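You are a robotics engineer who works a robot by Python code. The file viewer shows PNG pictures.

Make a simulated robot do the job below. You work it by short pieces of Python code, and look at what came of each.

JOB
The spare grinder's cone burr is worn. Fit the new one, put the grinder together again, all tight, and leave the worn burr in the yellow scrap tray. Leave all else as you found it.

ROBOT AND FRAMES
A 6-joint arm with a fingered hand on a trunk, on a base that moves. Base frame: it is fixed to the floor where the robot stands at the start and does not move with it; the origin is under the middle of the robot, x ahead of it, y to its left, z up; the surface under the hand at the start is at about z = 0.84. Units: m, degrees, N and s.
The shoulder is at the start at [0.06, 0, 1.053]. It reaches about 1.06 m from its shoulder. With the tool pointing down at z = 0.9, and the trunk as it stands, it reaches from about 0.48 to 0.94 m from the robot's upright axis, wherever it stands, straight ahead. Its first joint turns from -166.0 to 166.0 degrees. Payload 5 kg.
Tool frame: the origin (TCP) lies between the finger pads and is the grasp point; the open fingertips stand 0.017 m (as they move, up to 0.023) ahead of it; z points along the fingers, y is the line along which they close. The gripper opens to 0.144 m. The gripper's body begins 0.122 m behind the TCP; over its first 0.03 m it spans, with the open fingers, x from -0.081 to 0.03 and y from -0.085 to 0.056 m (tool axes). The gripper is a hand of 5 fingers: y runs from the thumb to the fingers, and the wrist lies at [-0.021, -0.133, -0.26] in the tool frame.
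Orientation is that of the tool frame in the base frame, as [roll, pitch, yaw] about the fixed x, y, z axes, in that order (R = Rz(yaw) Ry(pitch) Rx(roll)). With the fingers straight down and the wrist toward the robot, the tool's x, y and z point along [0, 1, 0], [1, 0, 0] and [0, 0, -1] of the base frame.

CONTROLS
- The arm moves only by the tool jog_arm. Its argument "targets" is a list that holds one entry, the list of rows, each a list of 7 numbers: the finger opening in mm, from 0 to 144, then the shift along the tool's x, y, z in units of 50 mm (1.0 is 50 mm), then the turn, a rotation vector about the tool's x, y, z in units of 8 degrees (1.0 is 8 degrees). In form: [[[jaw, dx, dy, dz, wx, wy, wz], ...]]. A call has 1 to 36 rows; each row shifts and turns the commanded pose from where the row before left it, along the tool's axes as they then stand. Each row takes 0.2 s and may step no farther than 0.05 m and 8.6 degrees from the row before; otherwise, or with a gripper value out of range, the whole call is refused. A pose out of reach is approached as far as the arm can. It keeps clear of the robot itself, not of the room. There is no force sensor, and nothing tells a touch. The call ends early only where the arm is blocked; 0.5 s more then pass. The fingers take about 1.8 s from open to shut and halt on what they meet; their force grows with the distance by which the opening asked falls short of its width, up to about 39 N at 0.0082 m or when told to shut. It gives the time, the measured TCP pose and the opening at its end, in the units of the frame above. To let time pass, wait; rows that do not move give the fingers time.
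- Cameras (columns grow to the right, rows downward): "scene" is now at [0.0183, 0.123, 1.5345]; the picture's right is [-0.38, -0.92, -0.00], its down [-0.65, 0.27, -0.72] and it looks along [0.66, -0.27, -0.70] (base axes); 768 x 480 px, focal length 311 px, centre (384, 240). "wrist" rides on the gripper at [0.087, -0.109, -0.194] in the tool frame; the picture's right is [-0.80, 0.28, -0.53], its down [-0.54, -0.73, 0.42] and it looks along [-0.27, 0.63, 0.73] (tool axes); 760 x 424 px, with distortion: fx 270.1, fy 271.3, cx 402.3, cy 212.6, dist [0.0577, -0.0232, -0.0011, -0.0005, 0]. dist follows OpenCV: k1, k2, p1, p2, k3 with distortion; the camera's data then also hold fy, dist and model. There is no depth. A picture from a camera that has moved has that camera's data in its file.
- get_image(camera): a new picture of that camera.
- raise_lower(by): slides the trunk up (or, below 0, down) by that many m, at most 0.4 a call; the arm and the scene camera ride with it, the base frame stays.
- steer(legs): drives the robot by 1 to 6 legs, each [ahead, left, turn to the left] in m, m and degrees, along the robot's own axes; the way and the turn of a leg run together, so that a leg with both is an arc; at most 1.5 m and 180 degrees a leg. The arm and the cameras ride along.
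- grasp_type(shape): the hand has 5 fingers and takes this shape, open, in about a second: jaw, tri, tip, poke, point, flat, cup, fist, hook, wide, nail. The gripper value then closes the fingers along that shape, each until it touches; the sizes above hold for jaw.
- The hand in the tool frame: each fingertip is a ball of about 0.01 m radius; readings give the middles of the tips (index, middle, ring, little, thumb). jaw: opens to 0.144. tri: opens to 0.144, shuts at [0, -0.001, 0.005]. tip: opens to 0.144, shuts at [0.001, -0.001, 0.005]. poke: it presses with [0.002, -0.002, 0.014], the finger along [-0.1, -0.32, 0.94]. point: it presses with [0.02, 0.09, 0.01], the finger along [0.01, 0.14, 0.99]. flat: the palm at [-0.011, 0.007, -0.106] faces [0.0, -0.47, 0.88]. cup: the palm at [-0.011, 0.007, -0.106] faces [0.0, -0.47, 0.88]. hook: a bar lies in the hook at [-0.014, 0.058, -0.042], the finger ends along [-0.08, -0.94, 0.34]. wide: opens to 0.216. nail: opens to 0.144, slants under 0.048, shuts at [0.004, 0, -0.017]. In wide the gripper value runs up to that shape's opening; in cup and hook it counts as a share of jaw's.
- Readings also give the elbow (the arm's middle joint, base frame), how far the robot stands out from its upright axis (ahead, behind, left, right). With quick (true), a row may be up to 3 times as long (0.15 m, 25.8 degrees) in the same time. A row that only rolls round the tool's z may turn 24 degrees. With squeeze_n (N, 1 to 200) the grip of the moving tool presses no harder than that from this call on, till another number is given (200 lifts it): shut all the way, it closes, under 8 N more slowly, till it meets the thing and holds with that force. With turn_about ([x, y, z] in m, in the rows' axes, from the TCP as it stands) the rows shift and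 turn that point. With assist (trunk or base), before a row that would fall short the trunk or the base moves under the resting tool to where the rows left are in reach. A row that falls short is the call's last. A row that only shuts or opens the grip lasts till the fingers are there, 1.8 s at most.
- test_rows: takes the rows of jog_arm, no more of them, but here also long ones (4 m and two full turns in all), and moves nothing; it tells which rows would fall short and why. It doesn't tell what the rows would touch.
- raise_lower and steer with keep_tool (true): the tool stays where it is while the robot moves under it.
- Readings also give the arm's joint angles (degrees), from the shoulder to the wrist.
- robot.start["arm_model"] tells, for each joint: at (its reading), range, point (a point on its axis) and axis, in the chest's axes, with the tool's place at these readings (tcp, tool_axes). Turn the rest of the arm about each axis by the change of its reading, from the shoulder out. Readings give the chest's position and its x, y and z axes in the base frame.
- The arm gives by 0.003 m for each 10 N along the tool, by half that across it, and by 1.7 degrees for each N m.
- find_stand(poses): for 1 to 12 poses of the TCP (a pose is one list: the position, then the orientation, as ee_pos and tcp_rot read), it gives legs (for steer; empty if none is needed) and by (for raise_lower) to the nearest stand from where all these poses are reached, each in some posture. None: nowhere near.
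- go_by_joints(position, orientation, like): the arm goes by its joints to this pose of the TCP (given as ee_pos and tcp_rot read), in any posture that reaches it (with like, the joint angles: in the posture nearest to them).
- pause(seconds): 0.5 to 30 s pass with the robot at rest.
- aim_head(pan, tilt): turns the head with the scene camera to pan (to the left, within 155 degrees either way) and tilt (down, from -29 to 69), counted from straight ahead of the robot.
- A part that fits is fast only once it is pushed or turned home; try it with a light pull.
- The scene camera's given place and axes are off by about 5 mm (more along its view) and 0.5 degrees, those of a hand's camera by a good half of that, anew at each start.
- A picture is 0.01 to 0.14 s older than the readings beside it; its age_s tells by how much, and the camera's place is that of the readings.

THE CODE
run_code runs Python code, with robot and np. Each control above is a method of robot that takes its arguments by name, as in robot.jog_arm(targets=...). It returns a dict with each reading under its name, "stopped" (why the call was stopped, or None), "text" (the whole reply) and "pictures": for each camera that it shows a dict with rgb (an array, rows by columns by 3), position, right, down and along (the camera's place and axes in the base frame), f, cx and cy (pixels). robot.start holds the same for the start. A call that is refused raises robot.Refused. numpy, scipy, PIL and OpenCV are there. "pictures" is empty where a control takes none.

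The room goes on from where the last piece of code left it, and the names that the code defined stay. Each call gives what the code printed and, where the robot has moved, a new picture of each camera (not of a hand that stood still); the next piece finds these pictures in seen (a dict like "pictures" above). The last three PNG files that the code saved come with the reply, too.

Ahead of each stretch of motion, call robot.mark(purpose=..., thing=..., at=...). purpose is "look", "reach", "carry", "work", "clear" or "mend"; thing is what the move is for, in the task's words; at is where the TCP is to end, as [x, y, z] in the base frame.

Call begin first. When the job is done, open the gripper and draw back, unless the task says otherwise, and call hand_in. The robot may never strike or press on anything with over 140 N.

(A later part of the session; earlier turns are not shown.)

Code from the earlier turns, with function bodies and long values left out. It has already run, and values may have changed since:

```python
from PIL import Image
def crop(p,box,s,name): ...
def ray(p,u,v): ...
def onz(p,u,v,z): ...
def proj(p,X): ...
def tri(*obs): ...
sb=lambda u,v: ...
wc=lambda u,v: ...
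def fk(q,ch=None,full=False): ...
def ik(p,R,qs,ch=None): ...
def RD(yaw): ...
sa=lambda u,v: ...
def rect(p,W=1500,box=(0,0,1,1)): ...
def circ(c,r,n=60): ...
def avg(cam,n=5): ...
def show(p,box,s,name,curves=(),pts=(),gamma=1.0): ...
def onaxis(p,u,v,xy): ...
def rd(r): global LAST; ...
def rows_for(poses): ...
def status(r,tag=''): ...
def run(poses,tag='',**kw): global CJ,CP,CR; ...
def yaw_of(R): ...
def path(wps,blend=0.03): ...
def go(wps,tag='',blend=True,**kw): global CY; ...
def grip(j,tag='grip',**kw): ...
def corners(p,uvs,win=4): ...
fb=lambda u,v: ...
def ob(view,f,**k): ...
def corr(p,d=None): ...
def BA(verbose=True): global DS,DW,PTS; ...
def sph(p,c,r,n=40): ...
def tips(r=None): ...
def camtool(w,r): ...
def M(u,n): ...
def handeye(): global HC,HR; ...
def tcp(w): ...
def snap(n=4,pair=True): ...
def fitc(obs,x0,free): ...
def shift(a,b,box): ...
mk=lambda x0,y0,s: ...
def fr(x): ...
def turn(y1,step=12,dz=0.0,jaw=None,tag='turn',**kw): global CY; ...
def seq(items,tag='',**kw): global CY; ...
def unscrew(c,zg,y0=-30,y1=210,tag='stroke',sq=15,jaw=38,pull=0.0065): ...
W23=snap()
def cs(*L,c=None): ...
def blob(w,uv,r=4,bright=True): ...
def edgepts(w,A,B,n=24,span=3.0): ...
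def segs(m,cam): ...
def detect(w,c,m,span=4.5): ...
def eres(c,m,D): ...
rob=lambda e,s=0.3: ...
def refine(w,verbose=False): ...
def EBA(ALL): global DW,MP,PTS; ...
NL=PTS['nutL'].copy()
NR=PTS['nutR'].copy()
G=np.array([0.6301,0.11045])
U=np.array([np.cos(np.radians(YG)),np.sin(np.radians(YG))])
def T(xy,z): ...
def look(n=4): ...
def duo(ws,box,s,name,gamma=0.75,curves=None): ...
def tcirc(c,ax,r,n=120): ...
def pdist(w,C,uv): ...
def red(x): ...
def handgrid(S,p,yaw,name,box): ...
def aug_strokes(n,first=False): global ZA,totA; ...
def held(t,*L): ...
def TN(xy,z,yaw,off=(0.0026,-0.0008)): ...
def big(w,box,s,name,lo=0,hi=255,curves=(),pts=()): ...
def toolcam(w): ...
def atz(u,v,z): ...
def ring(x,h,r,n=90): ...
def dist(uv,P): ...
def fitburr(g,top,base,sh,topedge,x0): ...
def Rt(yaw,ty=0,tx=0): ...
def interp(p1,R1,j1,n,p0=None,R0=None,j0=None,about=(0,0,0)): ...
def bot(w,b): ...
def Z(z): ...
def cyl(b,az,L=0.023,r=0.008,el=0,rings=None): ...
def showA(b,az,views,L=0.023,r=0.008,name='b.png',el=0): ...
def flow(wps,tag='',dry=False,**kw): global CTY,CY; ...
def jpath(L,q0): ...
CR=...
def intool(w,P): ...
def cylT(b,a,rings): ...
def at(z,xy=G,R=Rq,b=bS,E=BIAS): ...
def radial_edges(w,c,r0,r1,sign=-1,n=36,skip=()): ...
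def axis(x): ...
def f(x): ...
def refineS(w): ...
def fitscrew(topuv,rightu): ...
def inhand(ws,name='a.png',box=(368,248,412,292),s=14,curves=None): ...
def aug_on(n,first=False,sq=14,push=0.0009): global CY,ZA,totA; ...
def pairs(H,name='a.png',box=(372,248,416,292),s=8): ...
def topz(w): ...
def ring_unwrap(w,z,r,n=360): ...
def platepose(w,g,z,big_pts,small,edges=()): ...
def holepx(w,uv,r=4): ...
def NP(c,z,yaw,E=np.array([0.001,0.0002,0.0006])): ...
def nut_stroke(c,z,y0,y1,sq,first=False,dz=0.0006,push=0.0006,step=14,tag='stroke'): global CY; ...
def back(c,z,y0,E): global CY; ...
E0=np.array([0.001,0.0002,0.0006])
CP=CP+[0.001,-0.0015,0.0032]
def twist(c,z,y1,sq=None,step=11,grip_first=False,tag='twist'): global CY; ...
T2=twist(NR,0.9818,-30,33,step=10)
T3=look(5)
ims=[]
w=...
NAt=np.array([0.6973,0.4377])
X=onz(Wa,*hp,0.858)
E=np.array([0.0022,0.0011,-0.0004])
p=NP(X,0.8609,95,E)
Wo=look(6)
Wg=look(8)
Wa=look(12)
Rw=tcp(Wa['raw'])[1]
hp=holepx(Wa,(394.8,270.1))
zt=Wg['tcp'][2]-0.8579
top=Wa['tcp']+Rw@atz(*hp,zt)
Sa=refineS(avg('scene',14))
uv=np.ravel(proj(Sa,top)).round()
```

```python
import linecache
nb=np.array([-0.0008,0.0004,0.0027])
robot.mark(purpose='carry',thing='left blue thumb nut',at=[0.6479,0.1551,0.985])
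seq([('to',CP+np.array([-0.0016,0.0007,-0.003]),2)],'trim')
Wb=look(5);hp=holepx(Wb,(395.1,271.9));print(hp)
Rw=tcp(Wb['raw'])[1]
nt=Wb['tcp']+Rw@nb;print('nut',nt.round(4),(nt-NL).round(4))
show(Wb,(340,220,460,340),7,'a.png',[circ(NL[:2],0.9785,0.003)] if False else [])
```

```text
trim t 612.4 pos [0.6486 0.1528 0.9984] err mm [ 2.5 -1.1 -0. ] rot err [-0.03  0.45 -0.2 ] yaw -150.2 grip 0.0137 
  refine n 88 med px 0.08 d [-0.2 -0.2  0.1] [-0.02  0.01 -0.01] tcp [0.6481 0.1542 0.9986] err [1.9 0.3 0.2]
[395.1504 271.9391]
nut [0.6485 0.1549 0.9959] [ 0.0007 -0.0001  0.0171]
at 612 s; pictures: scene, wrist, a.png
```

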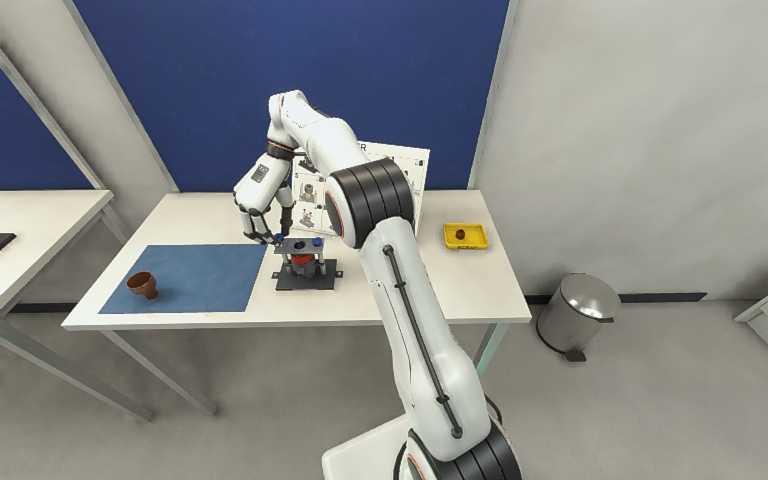

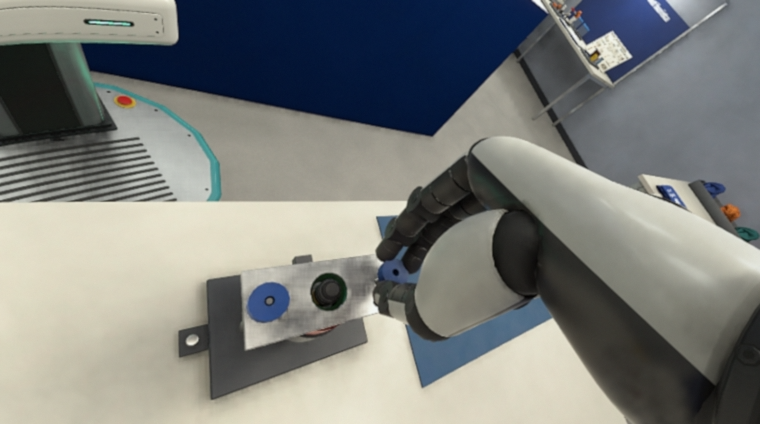

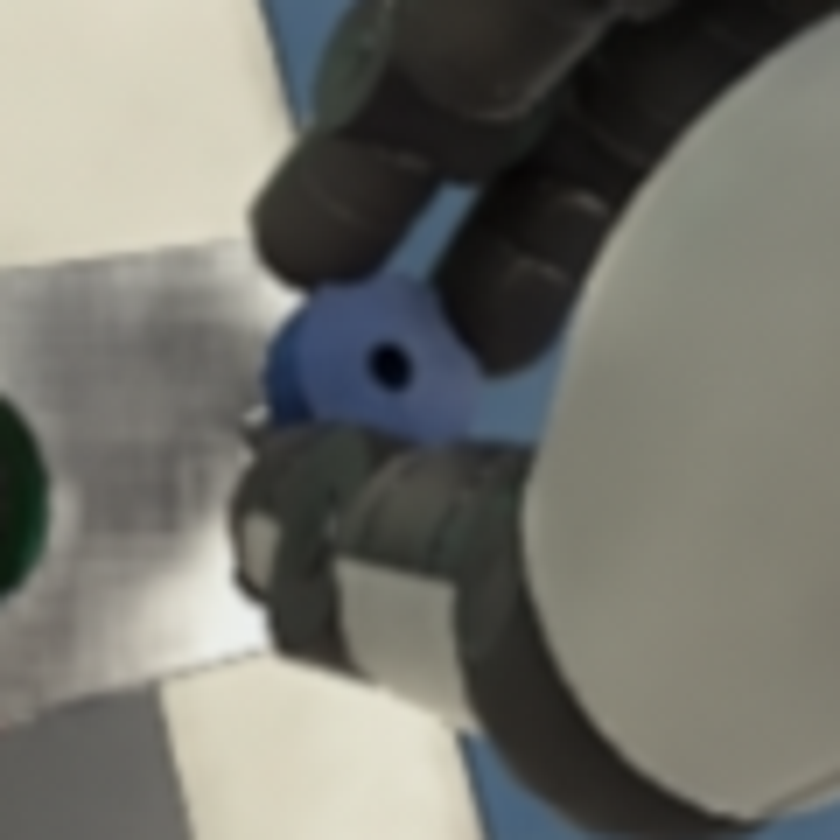

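```python
seq([('to',CP+np.array([-0.0005,0.0001,-0.006]),3)],'lower')
Wb=look(5);hp=holepx(Wb,(395.1,271.9));print(hp)
Rw=tcp(Wb['raw'])[1]
nt=Wb['tcp']+Rw@nb;print('nut',nt.round(4),(nt-NL).round(4),LAST['fingertips'])
_=show(Wb,(340,220,460,340),7,'a.png',[])
```

```text
lower t 613.2 pos [0.648  0.1535 0.9953] err mm [ 2.4 -0.5  2.9] rot err [-0.03  0.45 -0.3 ] yaw -150.3 grip 0.015 
  refine n 89 med px 0.08 d [-0.9 -1.5  0.1] [ 0.09 -0.    0.07] tcp [0.6485 0.155  0.9948] err [2.8 1.  2.4]
[395.9198 271.9701]
nut [0.6489 0.1557 0.9921] [0.0011 0.0006 0.0133] [[0.0127, 0.0155, 0.0058], [-0.013, 0.0161, 0.006], [-0.0351, -0.006, -0.0925], [-0.0521, -0.0078, -0.0998], [0.0003, -0.0204, 0.0036]]
at 613 s; pictures: scene, wrist, a.png
```

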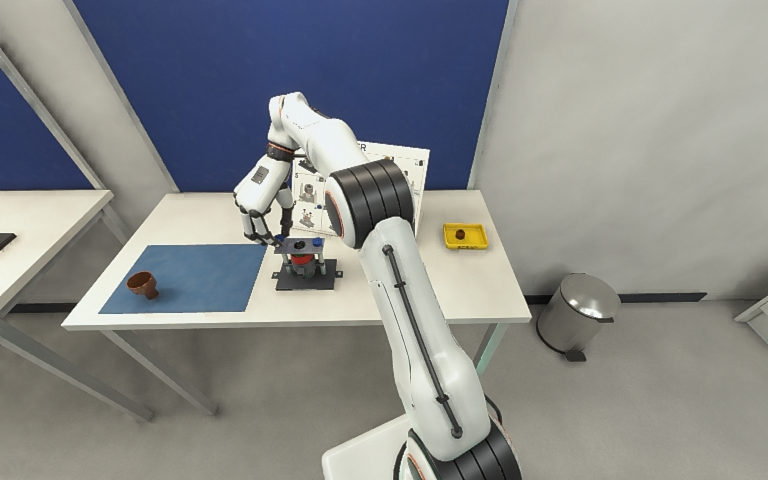

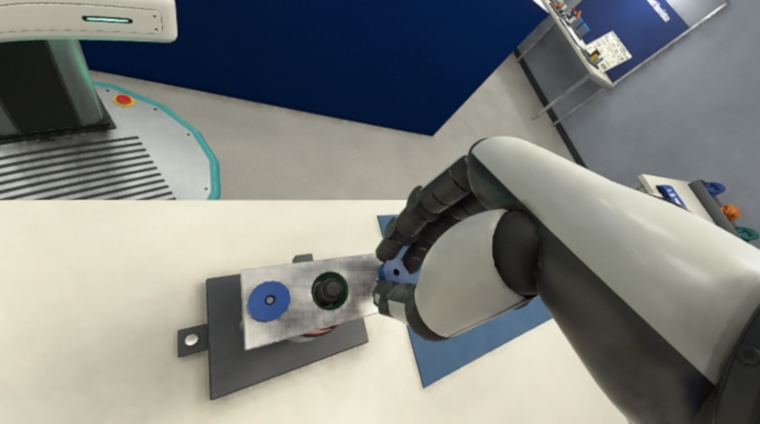

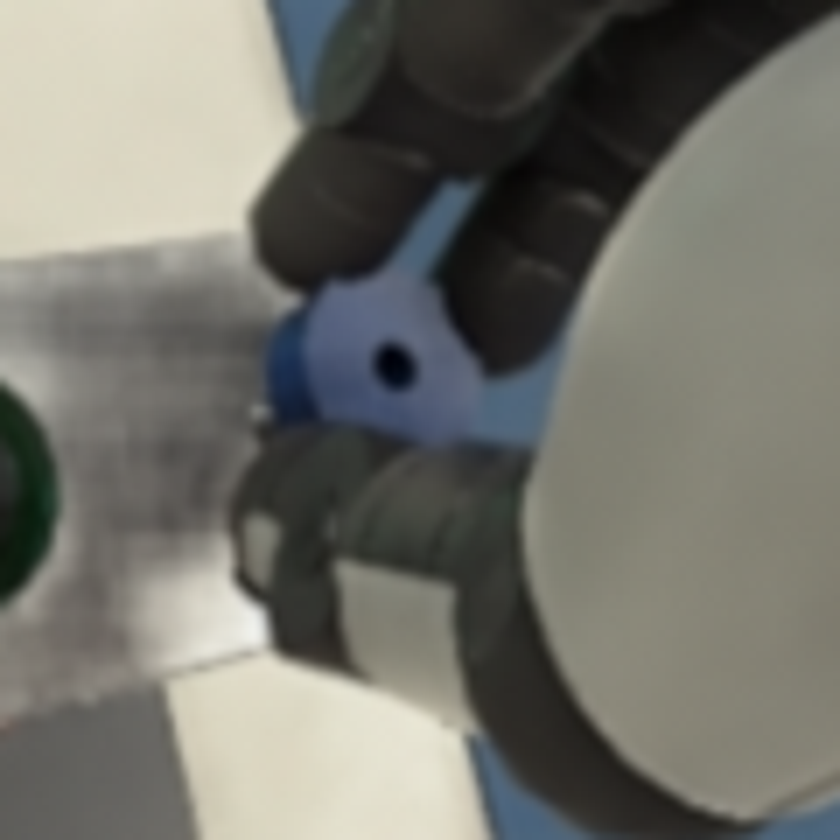

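```python
p0=CP.copy()
seq([('to',p0+np.array([0,0,0.0018])),('to',p0+np.array([-0.0015,-0.0008,0.0018]),2)],'ease')
Wc=look(5);hp=holepx(Wc,(395.5,271.9));print(hp)
Rw=tcp(Wc['raw'])[1]
nt=Wc['tcp']+Rw@nb;print('nut',nt.round(4),(nt-NL).round(4),LAST['fingertips'])
_=show(Wc,(340,220,460,340),7,'a.png',[])
```

```text
ease t 614.1 pos [0.6458 0.153  0.9948] err mm [ 1.7 -0.2  0.6] rot err [-0.11  0.4  -0.2 ] yaw -150.2 grip 0.0147 
  refine n 82 med px 0.07 d [ 0.1 -0.4 -0.5] [ 0.01  0.04 -0.  ] tcp [0.6465 0.1544 0.9938] err [ 2.4  1.2 -0.4]
[395.541  272.2677]
nut [0.647  0.1551 0.9911] [-0.0009  0.0001  0.0123] [[0.0127, 0.0155, 0.0058], [-0.013, 0.0161, 0.006], [-0.0351, -0.006, -0.0925], [-0.0521, -0.0078, -0.0998], [0.0003, -0.0204, 0.0036]]
at 614 s; pictures: scene, wrist, a.png
```

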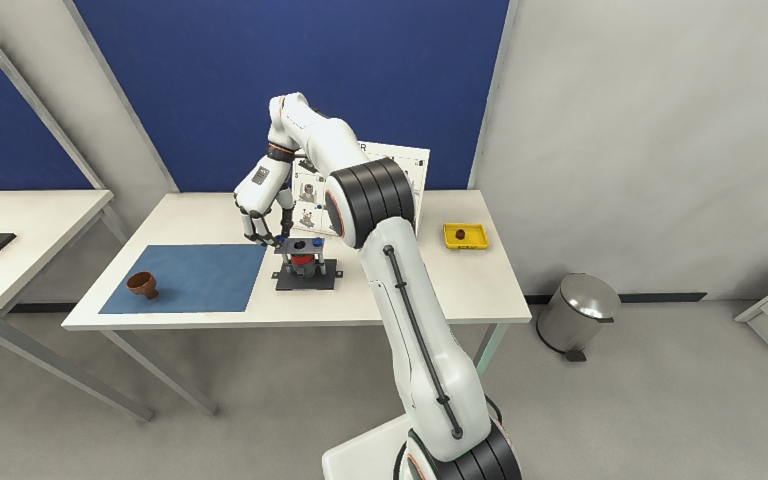

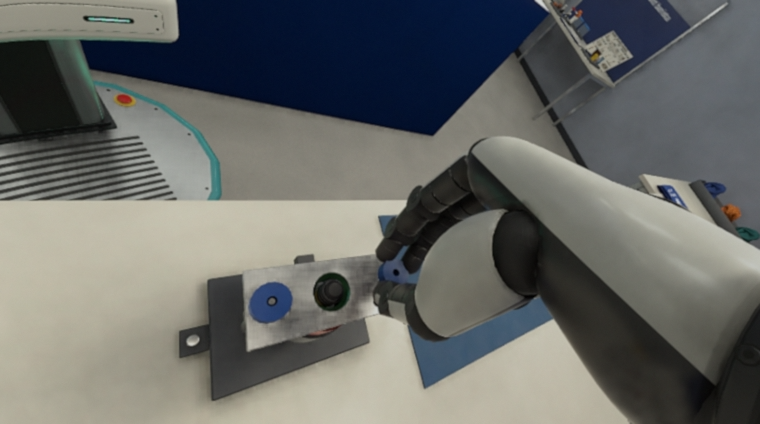

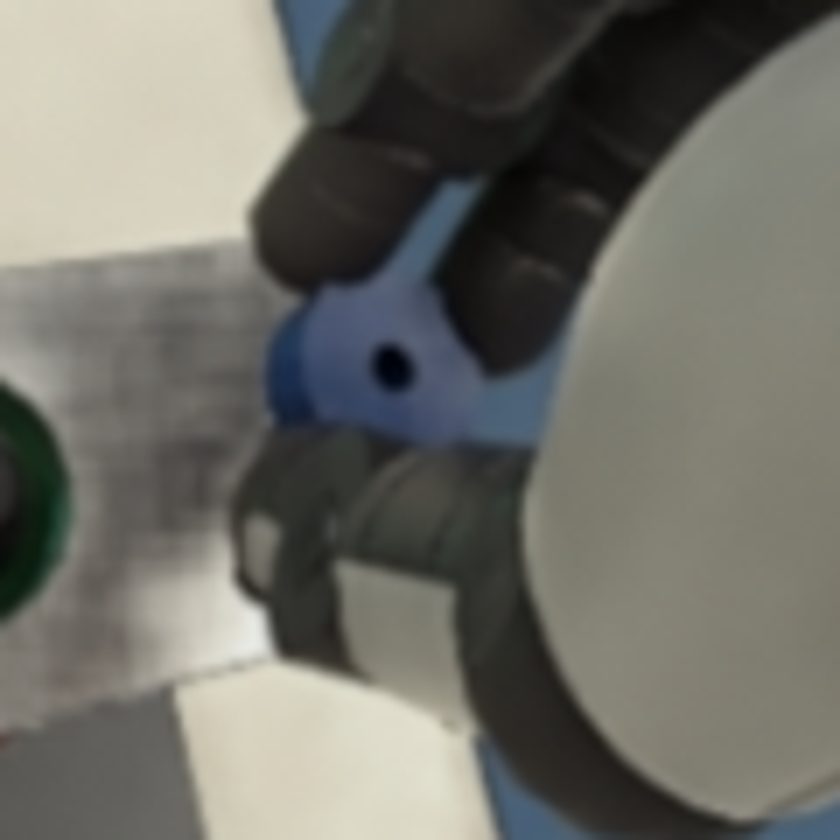

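```python
seq([('to',CP+np.array([0.0004,0.0,-0.005]),3)],'lower')
Wc=look(5);hp=holepx(Wc,(395.5,271.9));print(hp)
Rw=tcp(Wc['raw'])[1]
nt=Wc['tcp']+Rw@nb;print('nut',nt.round(4),(nt-NL).round(4),LAST['fingertips'])
_=show(Wc,(340,220,460,340),7,'a.png',[])
```

```text
lower t 615.0 pos [0.6469 0.1534 0.9892] err mm [ 2.4  0.2 -0. ] rot err [-0.03  0.45 -0.2 ] yaw -150.2 grip 0.0147 
  refine n 85 med px 0.06 d [-0.3 -0.4 -0.9] [-0.03  0.02  0.03] tcp [0.6469 0.1543 0.9892] err [2.3 1.1 0. ]
[395.5591 272.323 ]
nut [0.6473 0.155  0.9865] [-0.0005 -0.0001  0.0077] [[0.0127, 0.0155, 0.0058], [-0.013, 0.0161, 0.006], [-0.0351, -0.006, -0.0925], [-0.0521, -0.0078, -0.0998], [0.0003, -0.0204, 0.0036]]
at 615 s; pictures: scene, wrist, a.png
```

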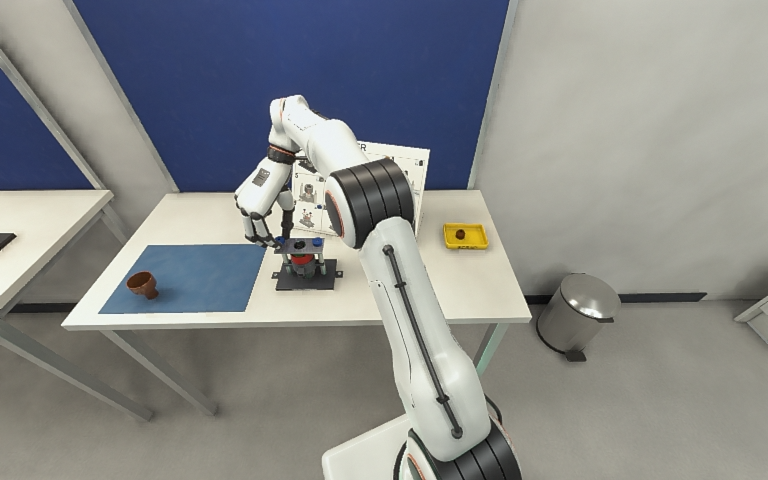

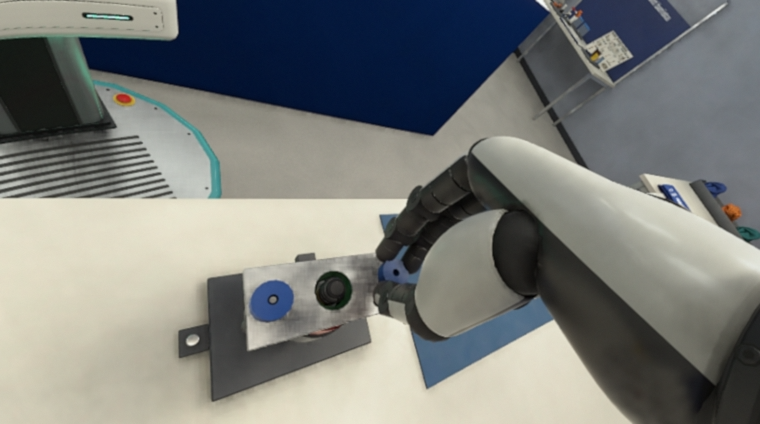

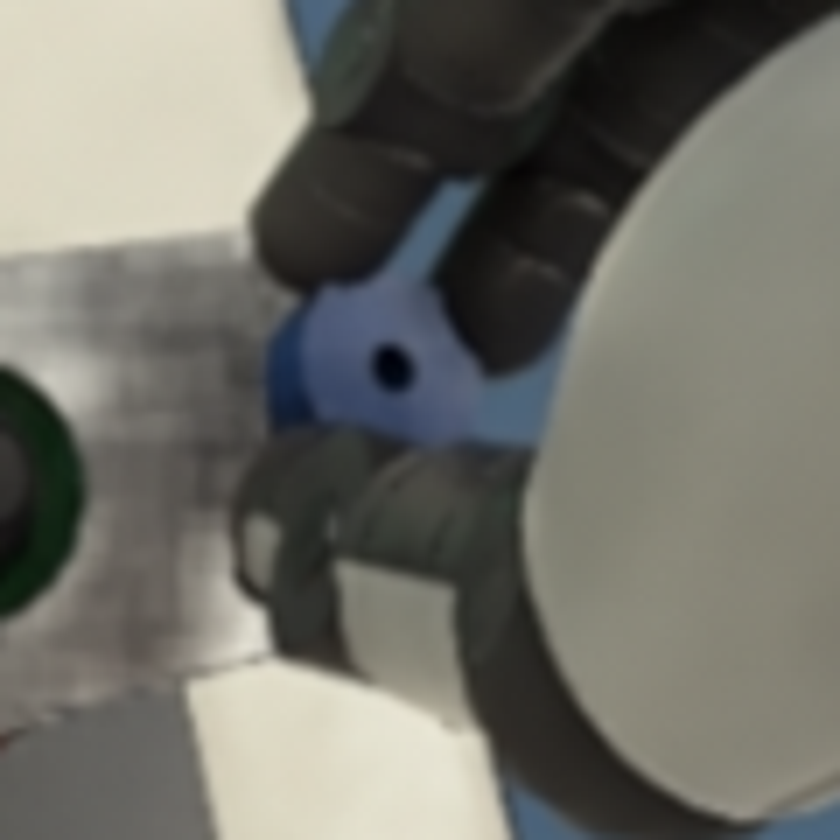

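```python
seq([('to',CP+np.array([0.0003,0.0,-0.0055]),3)],'lower')
Wc=look(5);hp=holepx(Wc,(395.5,271.9));print(hp)
Rw=tcp(Wc['raw'])[1]
nt=Wc['tcp']+Rw@nb;print('nut',nt.round(4),(nt-NL).round(4),LAST['fingertips'])
_=show(Wc,(340,220,460,340),7,'a.png',[])
print(CP, NP(NL,0.9845,210))
```

```text
lower t 615.9 pos [0.6469 0.153  0.9846] err mm [ 2.1 -0.2  0.9] rot err [ 0.06  0.5  -0.3 ] yaw -150.3 grip 0.0148 
  refine n 87 med px 0.07 d [ 0.8 -0.4 -0.3] [ 0.01  0.08 -0.05] tcp [0.6467 0.1534 0.9854] err [1.9 0.2 1.7]
[396.2887 271.7498]
nut [0.6472 0.1541 0.9827] [-0.0007 -0.001   0.0039] [[0.0127, 0.0155, 0.0058], [-0.0131, 0.0168, 0.0045], [-0.0351, -0.006, -0.0925], [-0.0521, -0.0078, -0.0998], [0.0003, -0.0204, 0.0036]]
[0.6448 0.1532 0.9837] [0.6464 0.1541 0.9839]
at 616 s; pictures: scene, wrist, a.png
```

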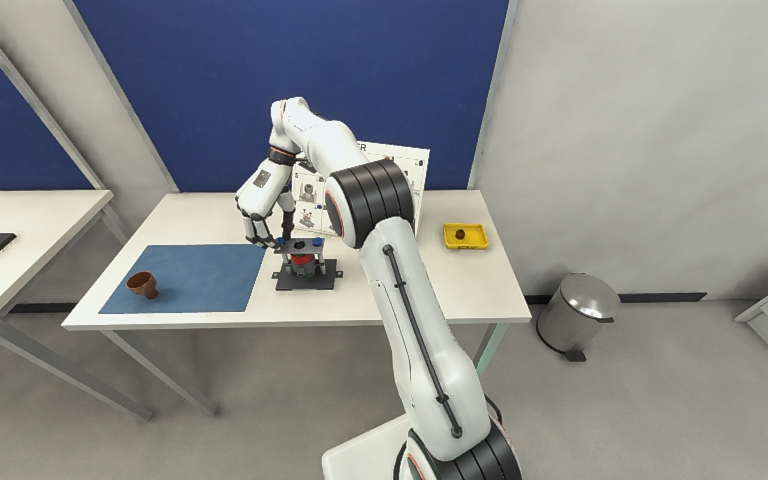

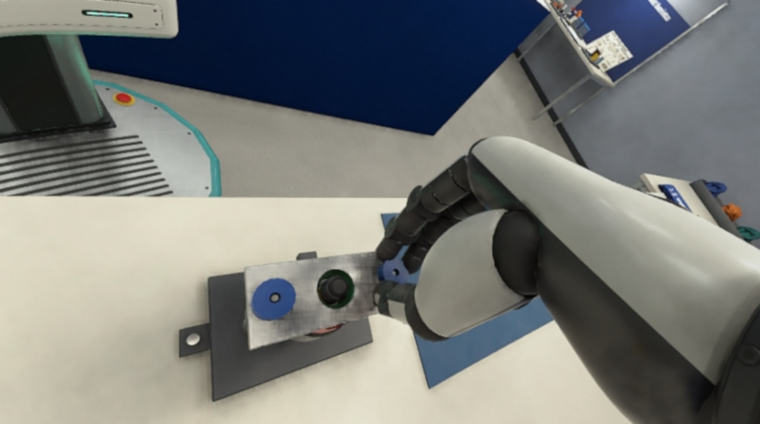

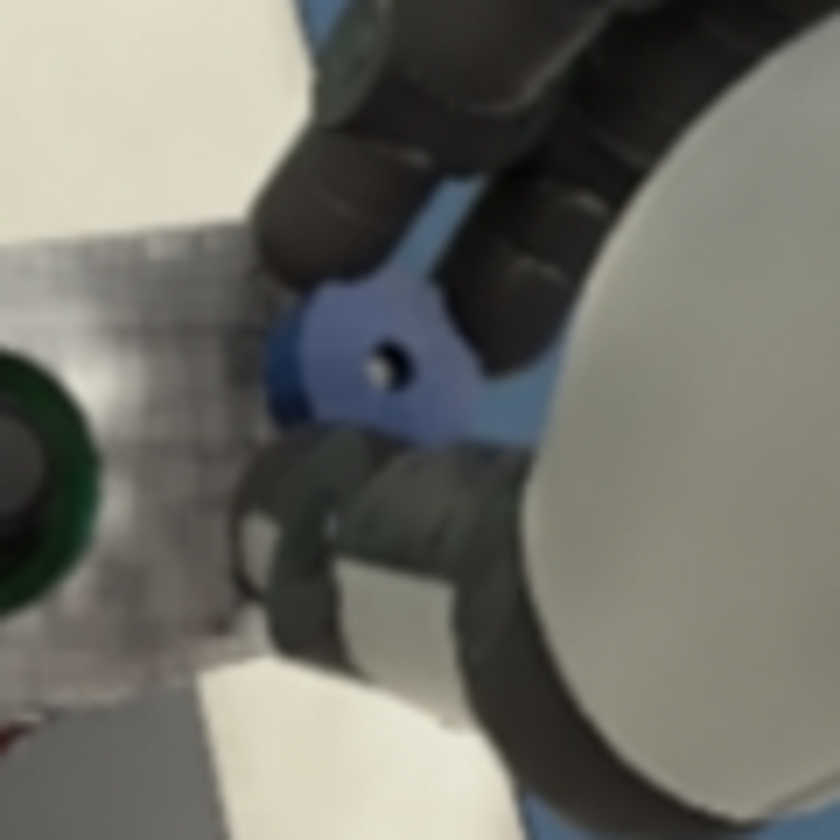

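```python
robot.mark(purpose='work',thing='left blue thumb nut',at=[0.6479,0.1551,0.982])
nb=np.array([-0.0004,0.0007,0.0027])
w=nut_stroke(NL,0.9850,210,-30,14,first=True,push=0.0012)
_=show(w,(340,220,460,340),7,'a.png',[])
```

```text
Traceback (most recent call last):
  File "code206", line 3, in <module>
    w=nut_stroke(NL,0.9850,210,-30,14,first=True,push=0.0012)
  File "code193", line 14, in nut_stroke
    run(L[-n:] if (not first and len(L)>36) else L,tag,squeeze_n=sq);CY=y1
    ~~~^^^^^^^^^^^^^^^^^^^^^^^^^^^^^^^^^^^^^^^^^^^^^^^^^^^^^^^^^^^^^
  File "code5", line 47, in run
    r=robot.jog_arm(targets=[rows_for(part)],**kw)
Refused: row 1 steps farther than a row can; nothing moved
at 616 s; pictures: scene, wrist
```

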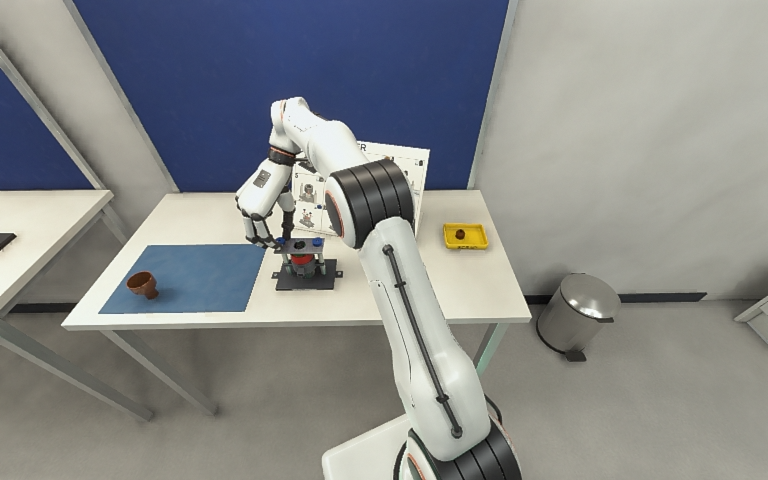

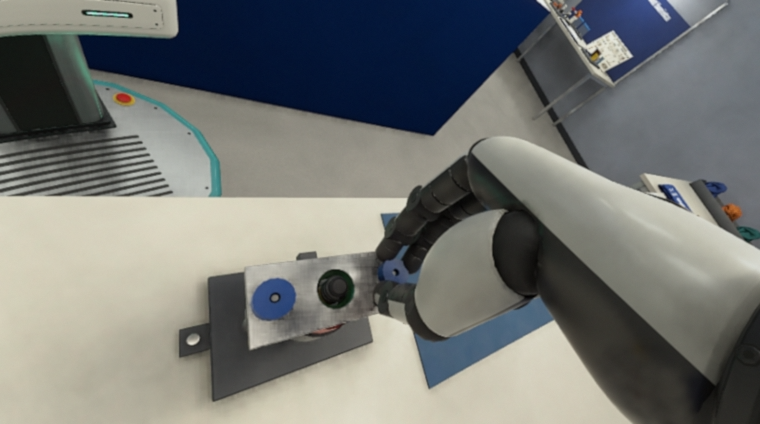

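```python
d0=CP-NP(NL,0.9850-0.0012,210);print(d0)
n=18;L=[]
for i in range(1,n+1):
    y=210-240*i/n;L.append((NP(NL,0.9850-0.0012-0.0006*i/n,y)+d0*max(0,1-i/6),RD(y),0))
run(L,'stroke',squeeze_n=14);CY=-30
w=look(5);hp=holepx(w,(394.8,270.5));ft=LAST['fingertips']
print('   hole',hp.round(2),'top',onaxis(w,*hp,NL[:2]).round(4),'tips',ft[0],ft[1],ft[4])
_=show(w,(340,220,460,340),7,'a.png',[])
```

```text
[-0.002  -0.0009  0.0005]
stroke t 620.3 pos [0.6493 0.1535 0.9845] err mm [ 1.7 -1.8  1.9] rot err [-0.52 -0.51 -0.1 ] yaw -30.1 grip 0.0125 
  refine n 96 med px 0.09 d [ 0.1  0.7 -0.3] [-0.09  0.05  0.05] tcp [0.6505 0.155  0.9846] err [ 3.  -0.3  2. ]
   hole [397.06 270.38] top [0.6483 0.154  0.9832] tips [0.0127, 0.0146, 0.0056] [-0.0126, 0.0182, 0.0059] [-0.0014, -0.0197, 0.0036]
at 620 s; pictures: scene, wrist, a.png
```

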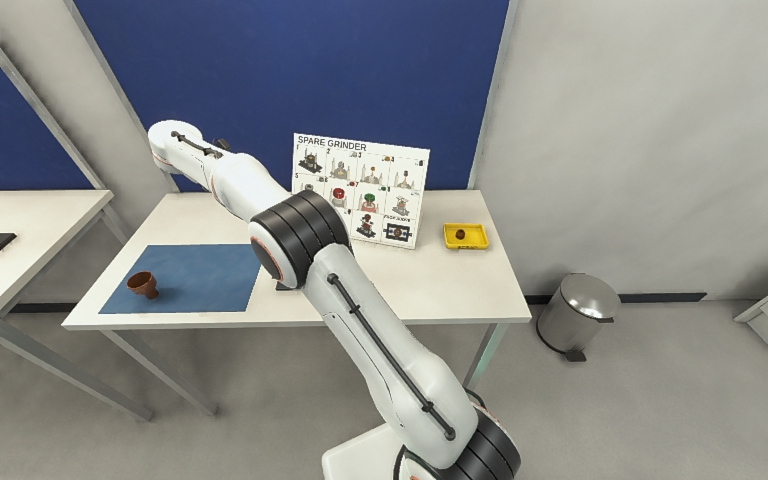

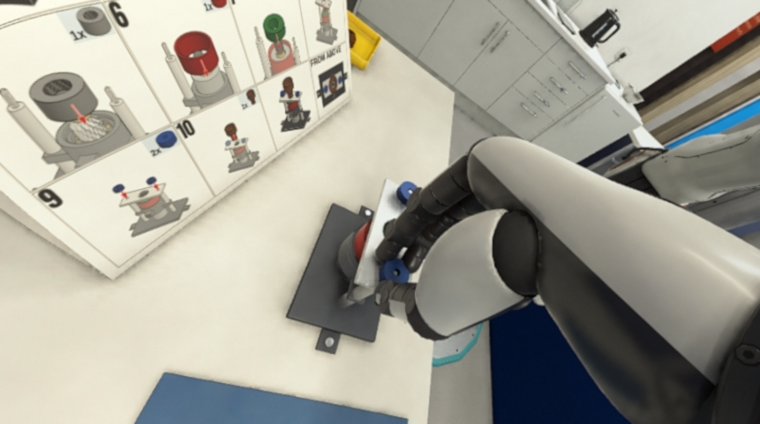

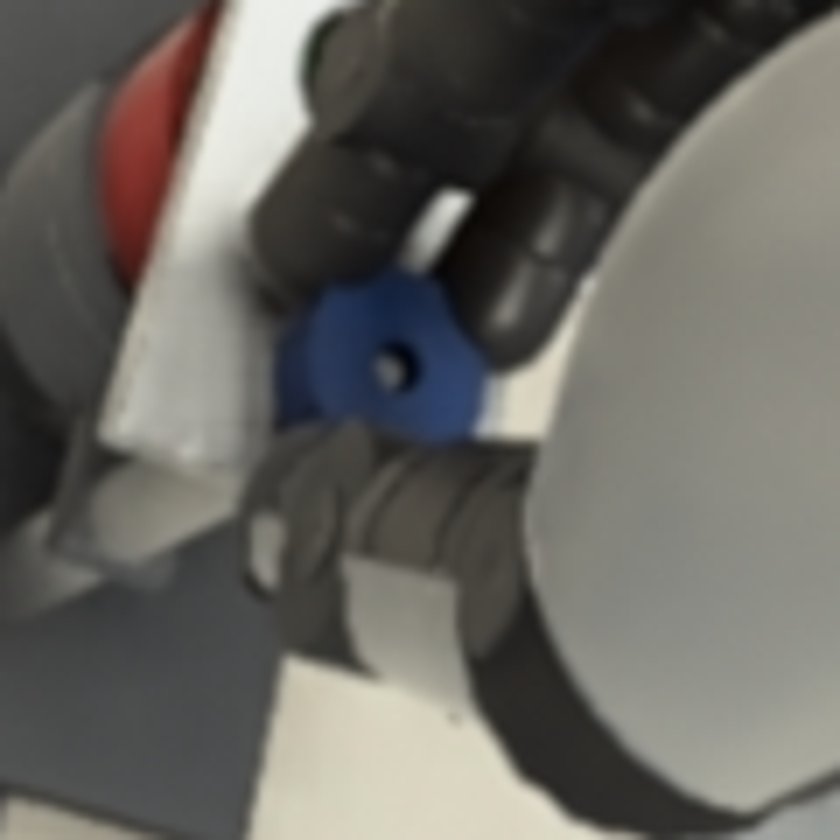

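```python
nb=np.array([-0.0004,0.0012,0.0027])
w=nut_stroke(NL,0.9837,210,-30,14,push=0.0012)
_=show(w,(340,220,460,340),7,'a.png',[])
```

```text
stroke t 630.2 pos [0.6463 0.1572 0.9826] err mm [-1.5  1.5  1.3] rot err [-0.42 -0.33 -0.3 ] yaw -30.3 grip 0.0171 
  refine n 97 med px 0.09 d [-0.5  0.6  0.6] [ 0.   -0.03  0.01] tcp [0.6475 0.1576 0.983 ] err [-0.3  1.8  1.7]
   hole [395.74 267.85] top [0.6479 0.1551 0.9842] tips [0.0117, 0.0195, 0.0061] [-0.0132, 0.016, 0.006] [0.0003, -0.0187, 0.0048]
at 630 s; pictures: scene, wrist, a.png
```

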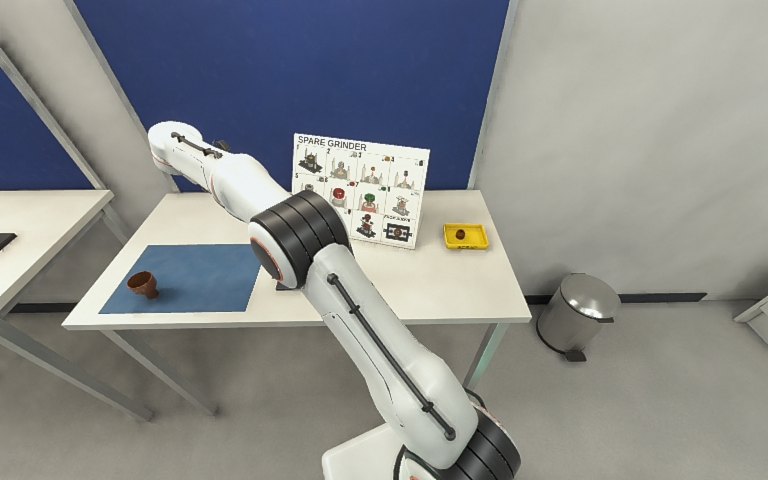

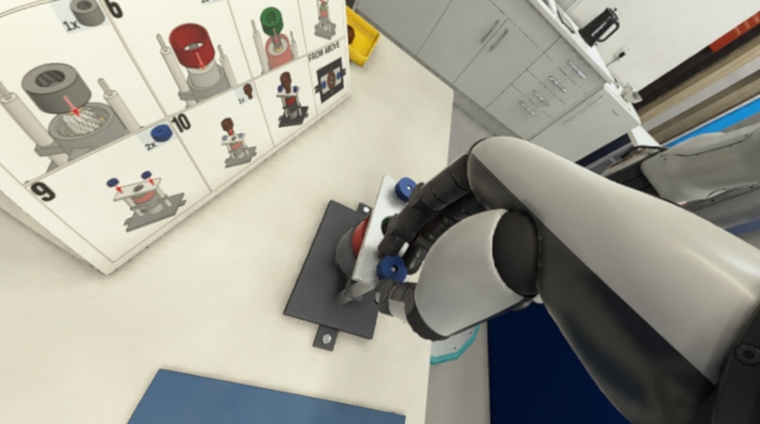

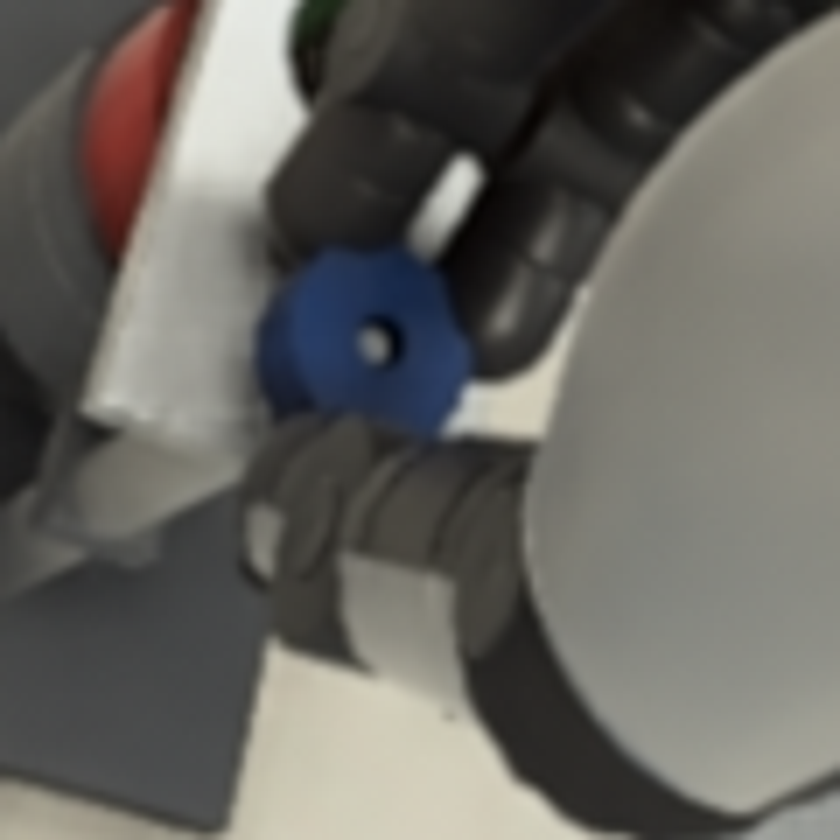

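```python
def stroke2(c,z,y0,y1,sq,E,push=0.0012,dz=0.0006,step=14,tag='stroke'):
    global CY
    n=int(np.ceil(abs(y0-CY)/21));d0=CP-NP(c,z,CY,E);L=[(CP.copy(),CR,38)]
    for i in range(1,n+1):
        y=CY+(y0-CY)*i/n;L.append((NP(c,z,y,E)+d0*max(0,1-i/6),RD(y),38))
    L+=[(NP(c,z,y0,E),RD(y0),0)]
    n=int(np.ceil(abs(y1-y0)/step))
    for i in range(1,n+1):
        y=y0+(y1-y0)*i/n;L.append((NP(c,z-push*min(1,i/2)-dz*i/n,y,E),RD(y),0))
    run(L,tag,squeeze_n=sq);CY=y1
    w=look(5);ft=LAST['fingertips'];print('   nut in tool',intool(w,np.r_[c[:2],0.98]).round(4),'tips',ft[0],ft[1],ft[4]);return w
EL=np.array([0.002,0.0005,0.0006])
w=stroke2(NL,0.9828,210,-30,14,EL)
_=show(w,(340,220,460,340),7,'a.png',[])
```

```text
stroke t 639.9 pos [0.6478 0.1568 0.9822] err mm [1.  1.4 1.8] rot err [-0.15 -0.26 -0.1 ] yaw -30.1 grip 0.0158 
  refine n 97 med px 0.09 d [-0.   0.6 -0.5] [-0.04  0.    0.02] tcp [0.6482 0.1577 0.9821] err [1.4 2.3 1.7]
   nut in tool [0.001  0.0024 0.0021] tips [0.0117, 0.0195, 0.0061] [-0.0131, 0.0172, 0.0053] [0.0003, -0.0187, 0.0048]
at 640 s; pictures: scene, wrist, a.png
```

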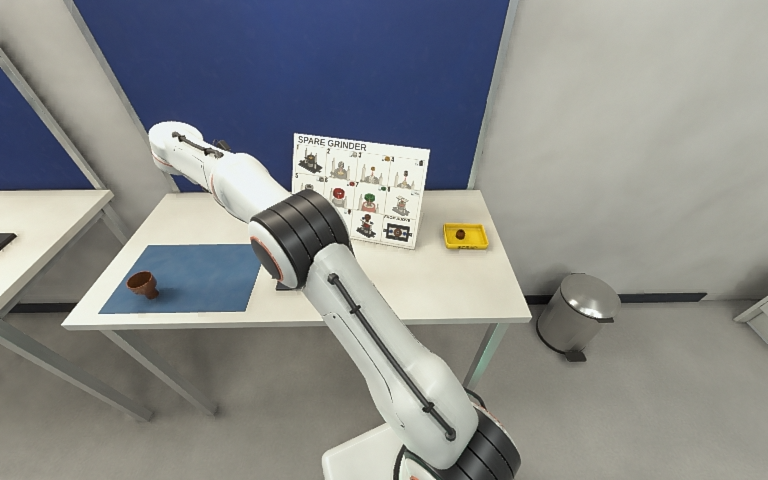

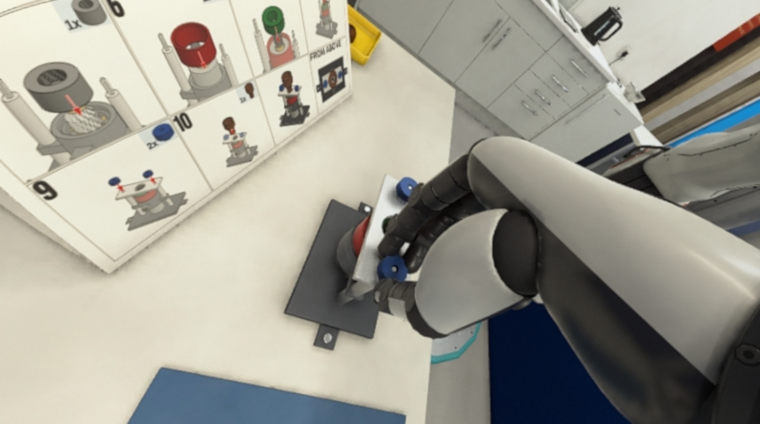

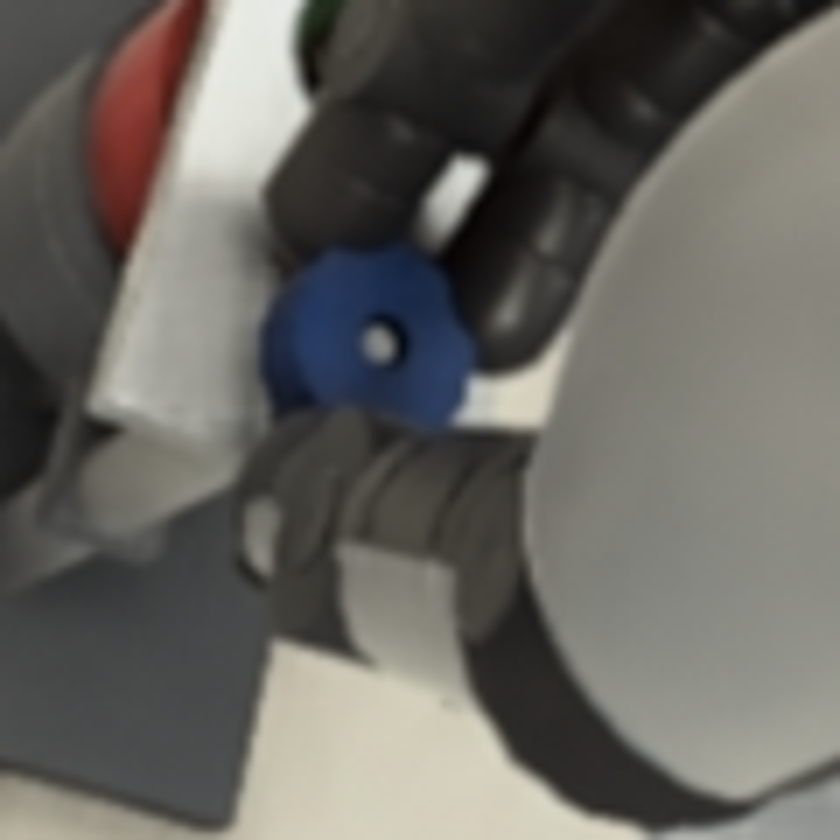

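```python
nb=np.array([0.0002,0.0017,0.0027]);EL=np.array([0.002,0.001,0.0006])
w=stroke2(NL,0.9820,210,-30,16,EL,push=0.0008)
_=show(w,(340,220,460,340),7,'a.png',[])
```

```text
stroke t 642.8 pos [0.6304 0.1374 0.9833] err mm [-16.1 -18.2   3.3] rot err [ 0.5   5.19 85.79] yaw 55.9 grip 0.0357 STOP stopped in row 7: the arm was blocked; the commanded pose is now the measured one
time_s: 642.8
ee_pos: [0.6304, 0.1374, 0.9833]
tcp_rot: [-178.5, 4.5, 55.9]
grip_width: 0.0357
shape: tri
fingertips: [[0.0158, 0.0242, 0.0049], [-0.0121, 0.0333, 0.0064], [-0.0363, -0.01, -0.0775], [-0.0512, -0.0127, -0.0879], [0.0005, -0.0295, 0.0044]]
joint angles: [-24.0, 13.2, 0.0, 102.1, -57.6, 64.2, 60.2]
elbow: [0.1682, 0.0491, 1.3875]
joints allow a turn about the tool's z of: [90.0, -160.0]
trunk travel left (down, up): [-0.462, 0.128]
robot x, y, heading: [-0.0003, -0.004, 0.0]
stands out: [0.702, 0.319, 0.319, 0.319]
chest position: [0.0013, 0.0012, 1.0522]
chest axes: [[1.0, -0.0007, -0.0009], [0.0007, 1.0, -0.0012], [0.0009, 0.0012, 1.0]]
head pan, tilt: [-22.6, 44.3]
stopped in row 7: the arm was blocked; the commanded pose is now the measured one
Traceback (most recent call last):
  File "code210", line 2, in <module>
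    w=stroke2(NL,0.9820,210,-30,16,EL,push=0.0008)
  File "code209", line 10, in stroke2
    run(L,tag,squeeze_n=sq);CY=y1
    ~~~^^^^^^^^^^^^^^^^^^^^
  File "code5", line 50, in run
    status(r,tag);print(r['text']);raise RuntimeError('stopped')
                                   ^^^^^^^^^^^^^^^^^^^^^^^^^^^^^
RuntimeError: stopped
at 643 s; pictures: scene, wrist
```

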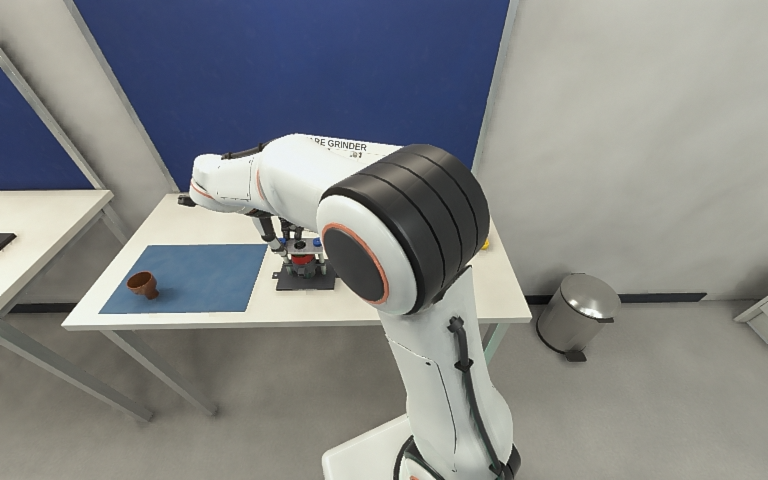

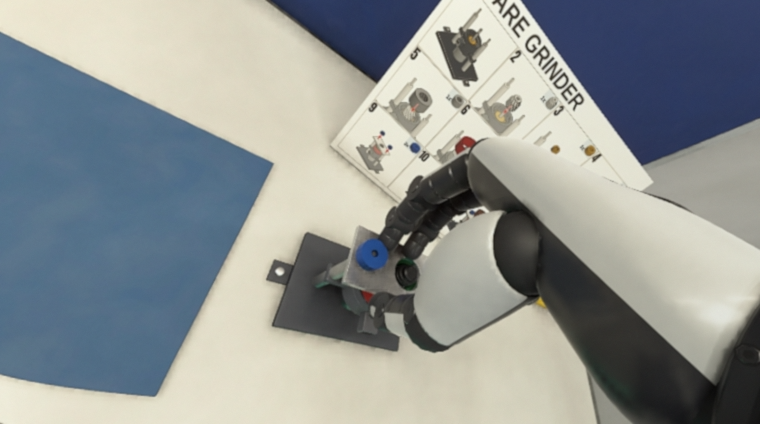

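```python
print(LAST['ee_pos'],LAST['tcp_rot'])
w=look(6)
Rw=tcp(w['raw'])[1]
for nme,t in zip(['index','middle','ring','little','thumb'],LAST['fingertips']):
    P=w['tcp']+Rw@np.array(t);print(nme,P.round(4),'to NL',np.linalg.norm(P[:2]-NL[:2]).round(4),'to G',np.linalg.norm(P[:2]-G[:2]).round(4))
_=big(w,(320,200,460,340),7,'a.png',0,200,[])
s=refineS(avg('scene',6));_=big(s,(255,205,345,295),10,'b.png',0,255,[])
```

```text
[0.6304, 0.1374, 0.9833] [-178.5, 4.5, 55.9]
  refine n 146 med px 0.1 d [-0.9 -2.  -0.5] [ 0.02  0.19 -0.01] tcp [0.6304 0.138  0.9827] err [-16.1 -17.6   2.7]
index [0.6589 0.1372 0.976 ] to NL 0.021 to G 0.0393
middle [0.6507 0.109  0.9765] to NL 0.0462 to G 0.0207
ring [0.6068 0.1176 1.063 ] to NL 0.0556 to G 0.0244
little [0.5969 0.1073 1.0746] to NL 0.0698 to G 0.0334
thumb [0.606  0.1548 0.979 ] to NL 0.0418 to G 0.0505
  scene refine 206 0.12 [-0.4  0.1  0.7] [-0.04 -0.02  0.02]
at 643 s; pictures: a.png, b.png
```

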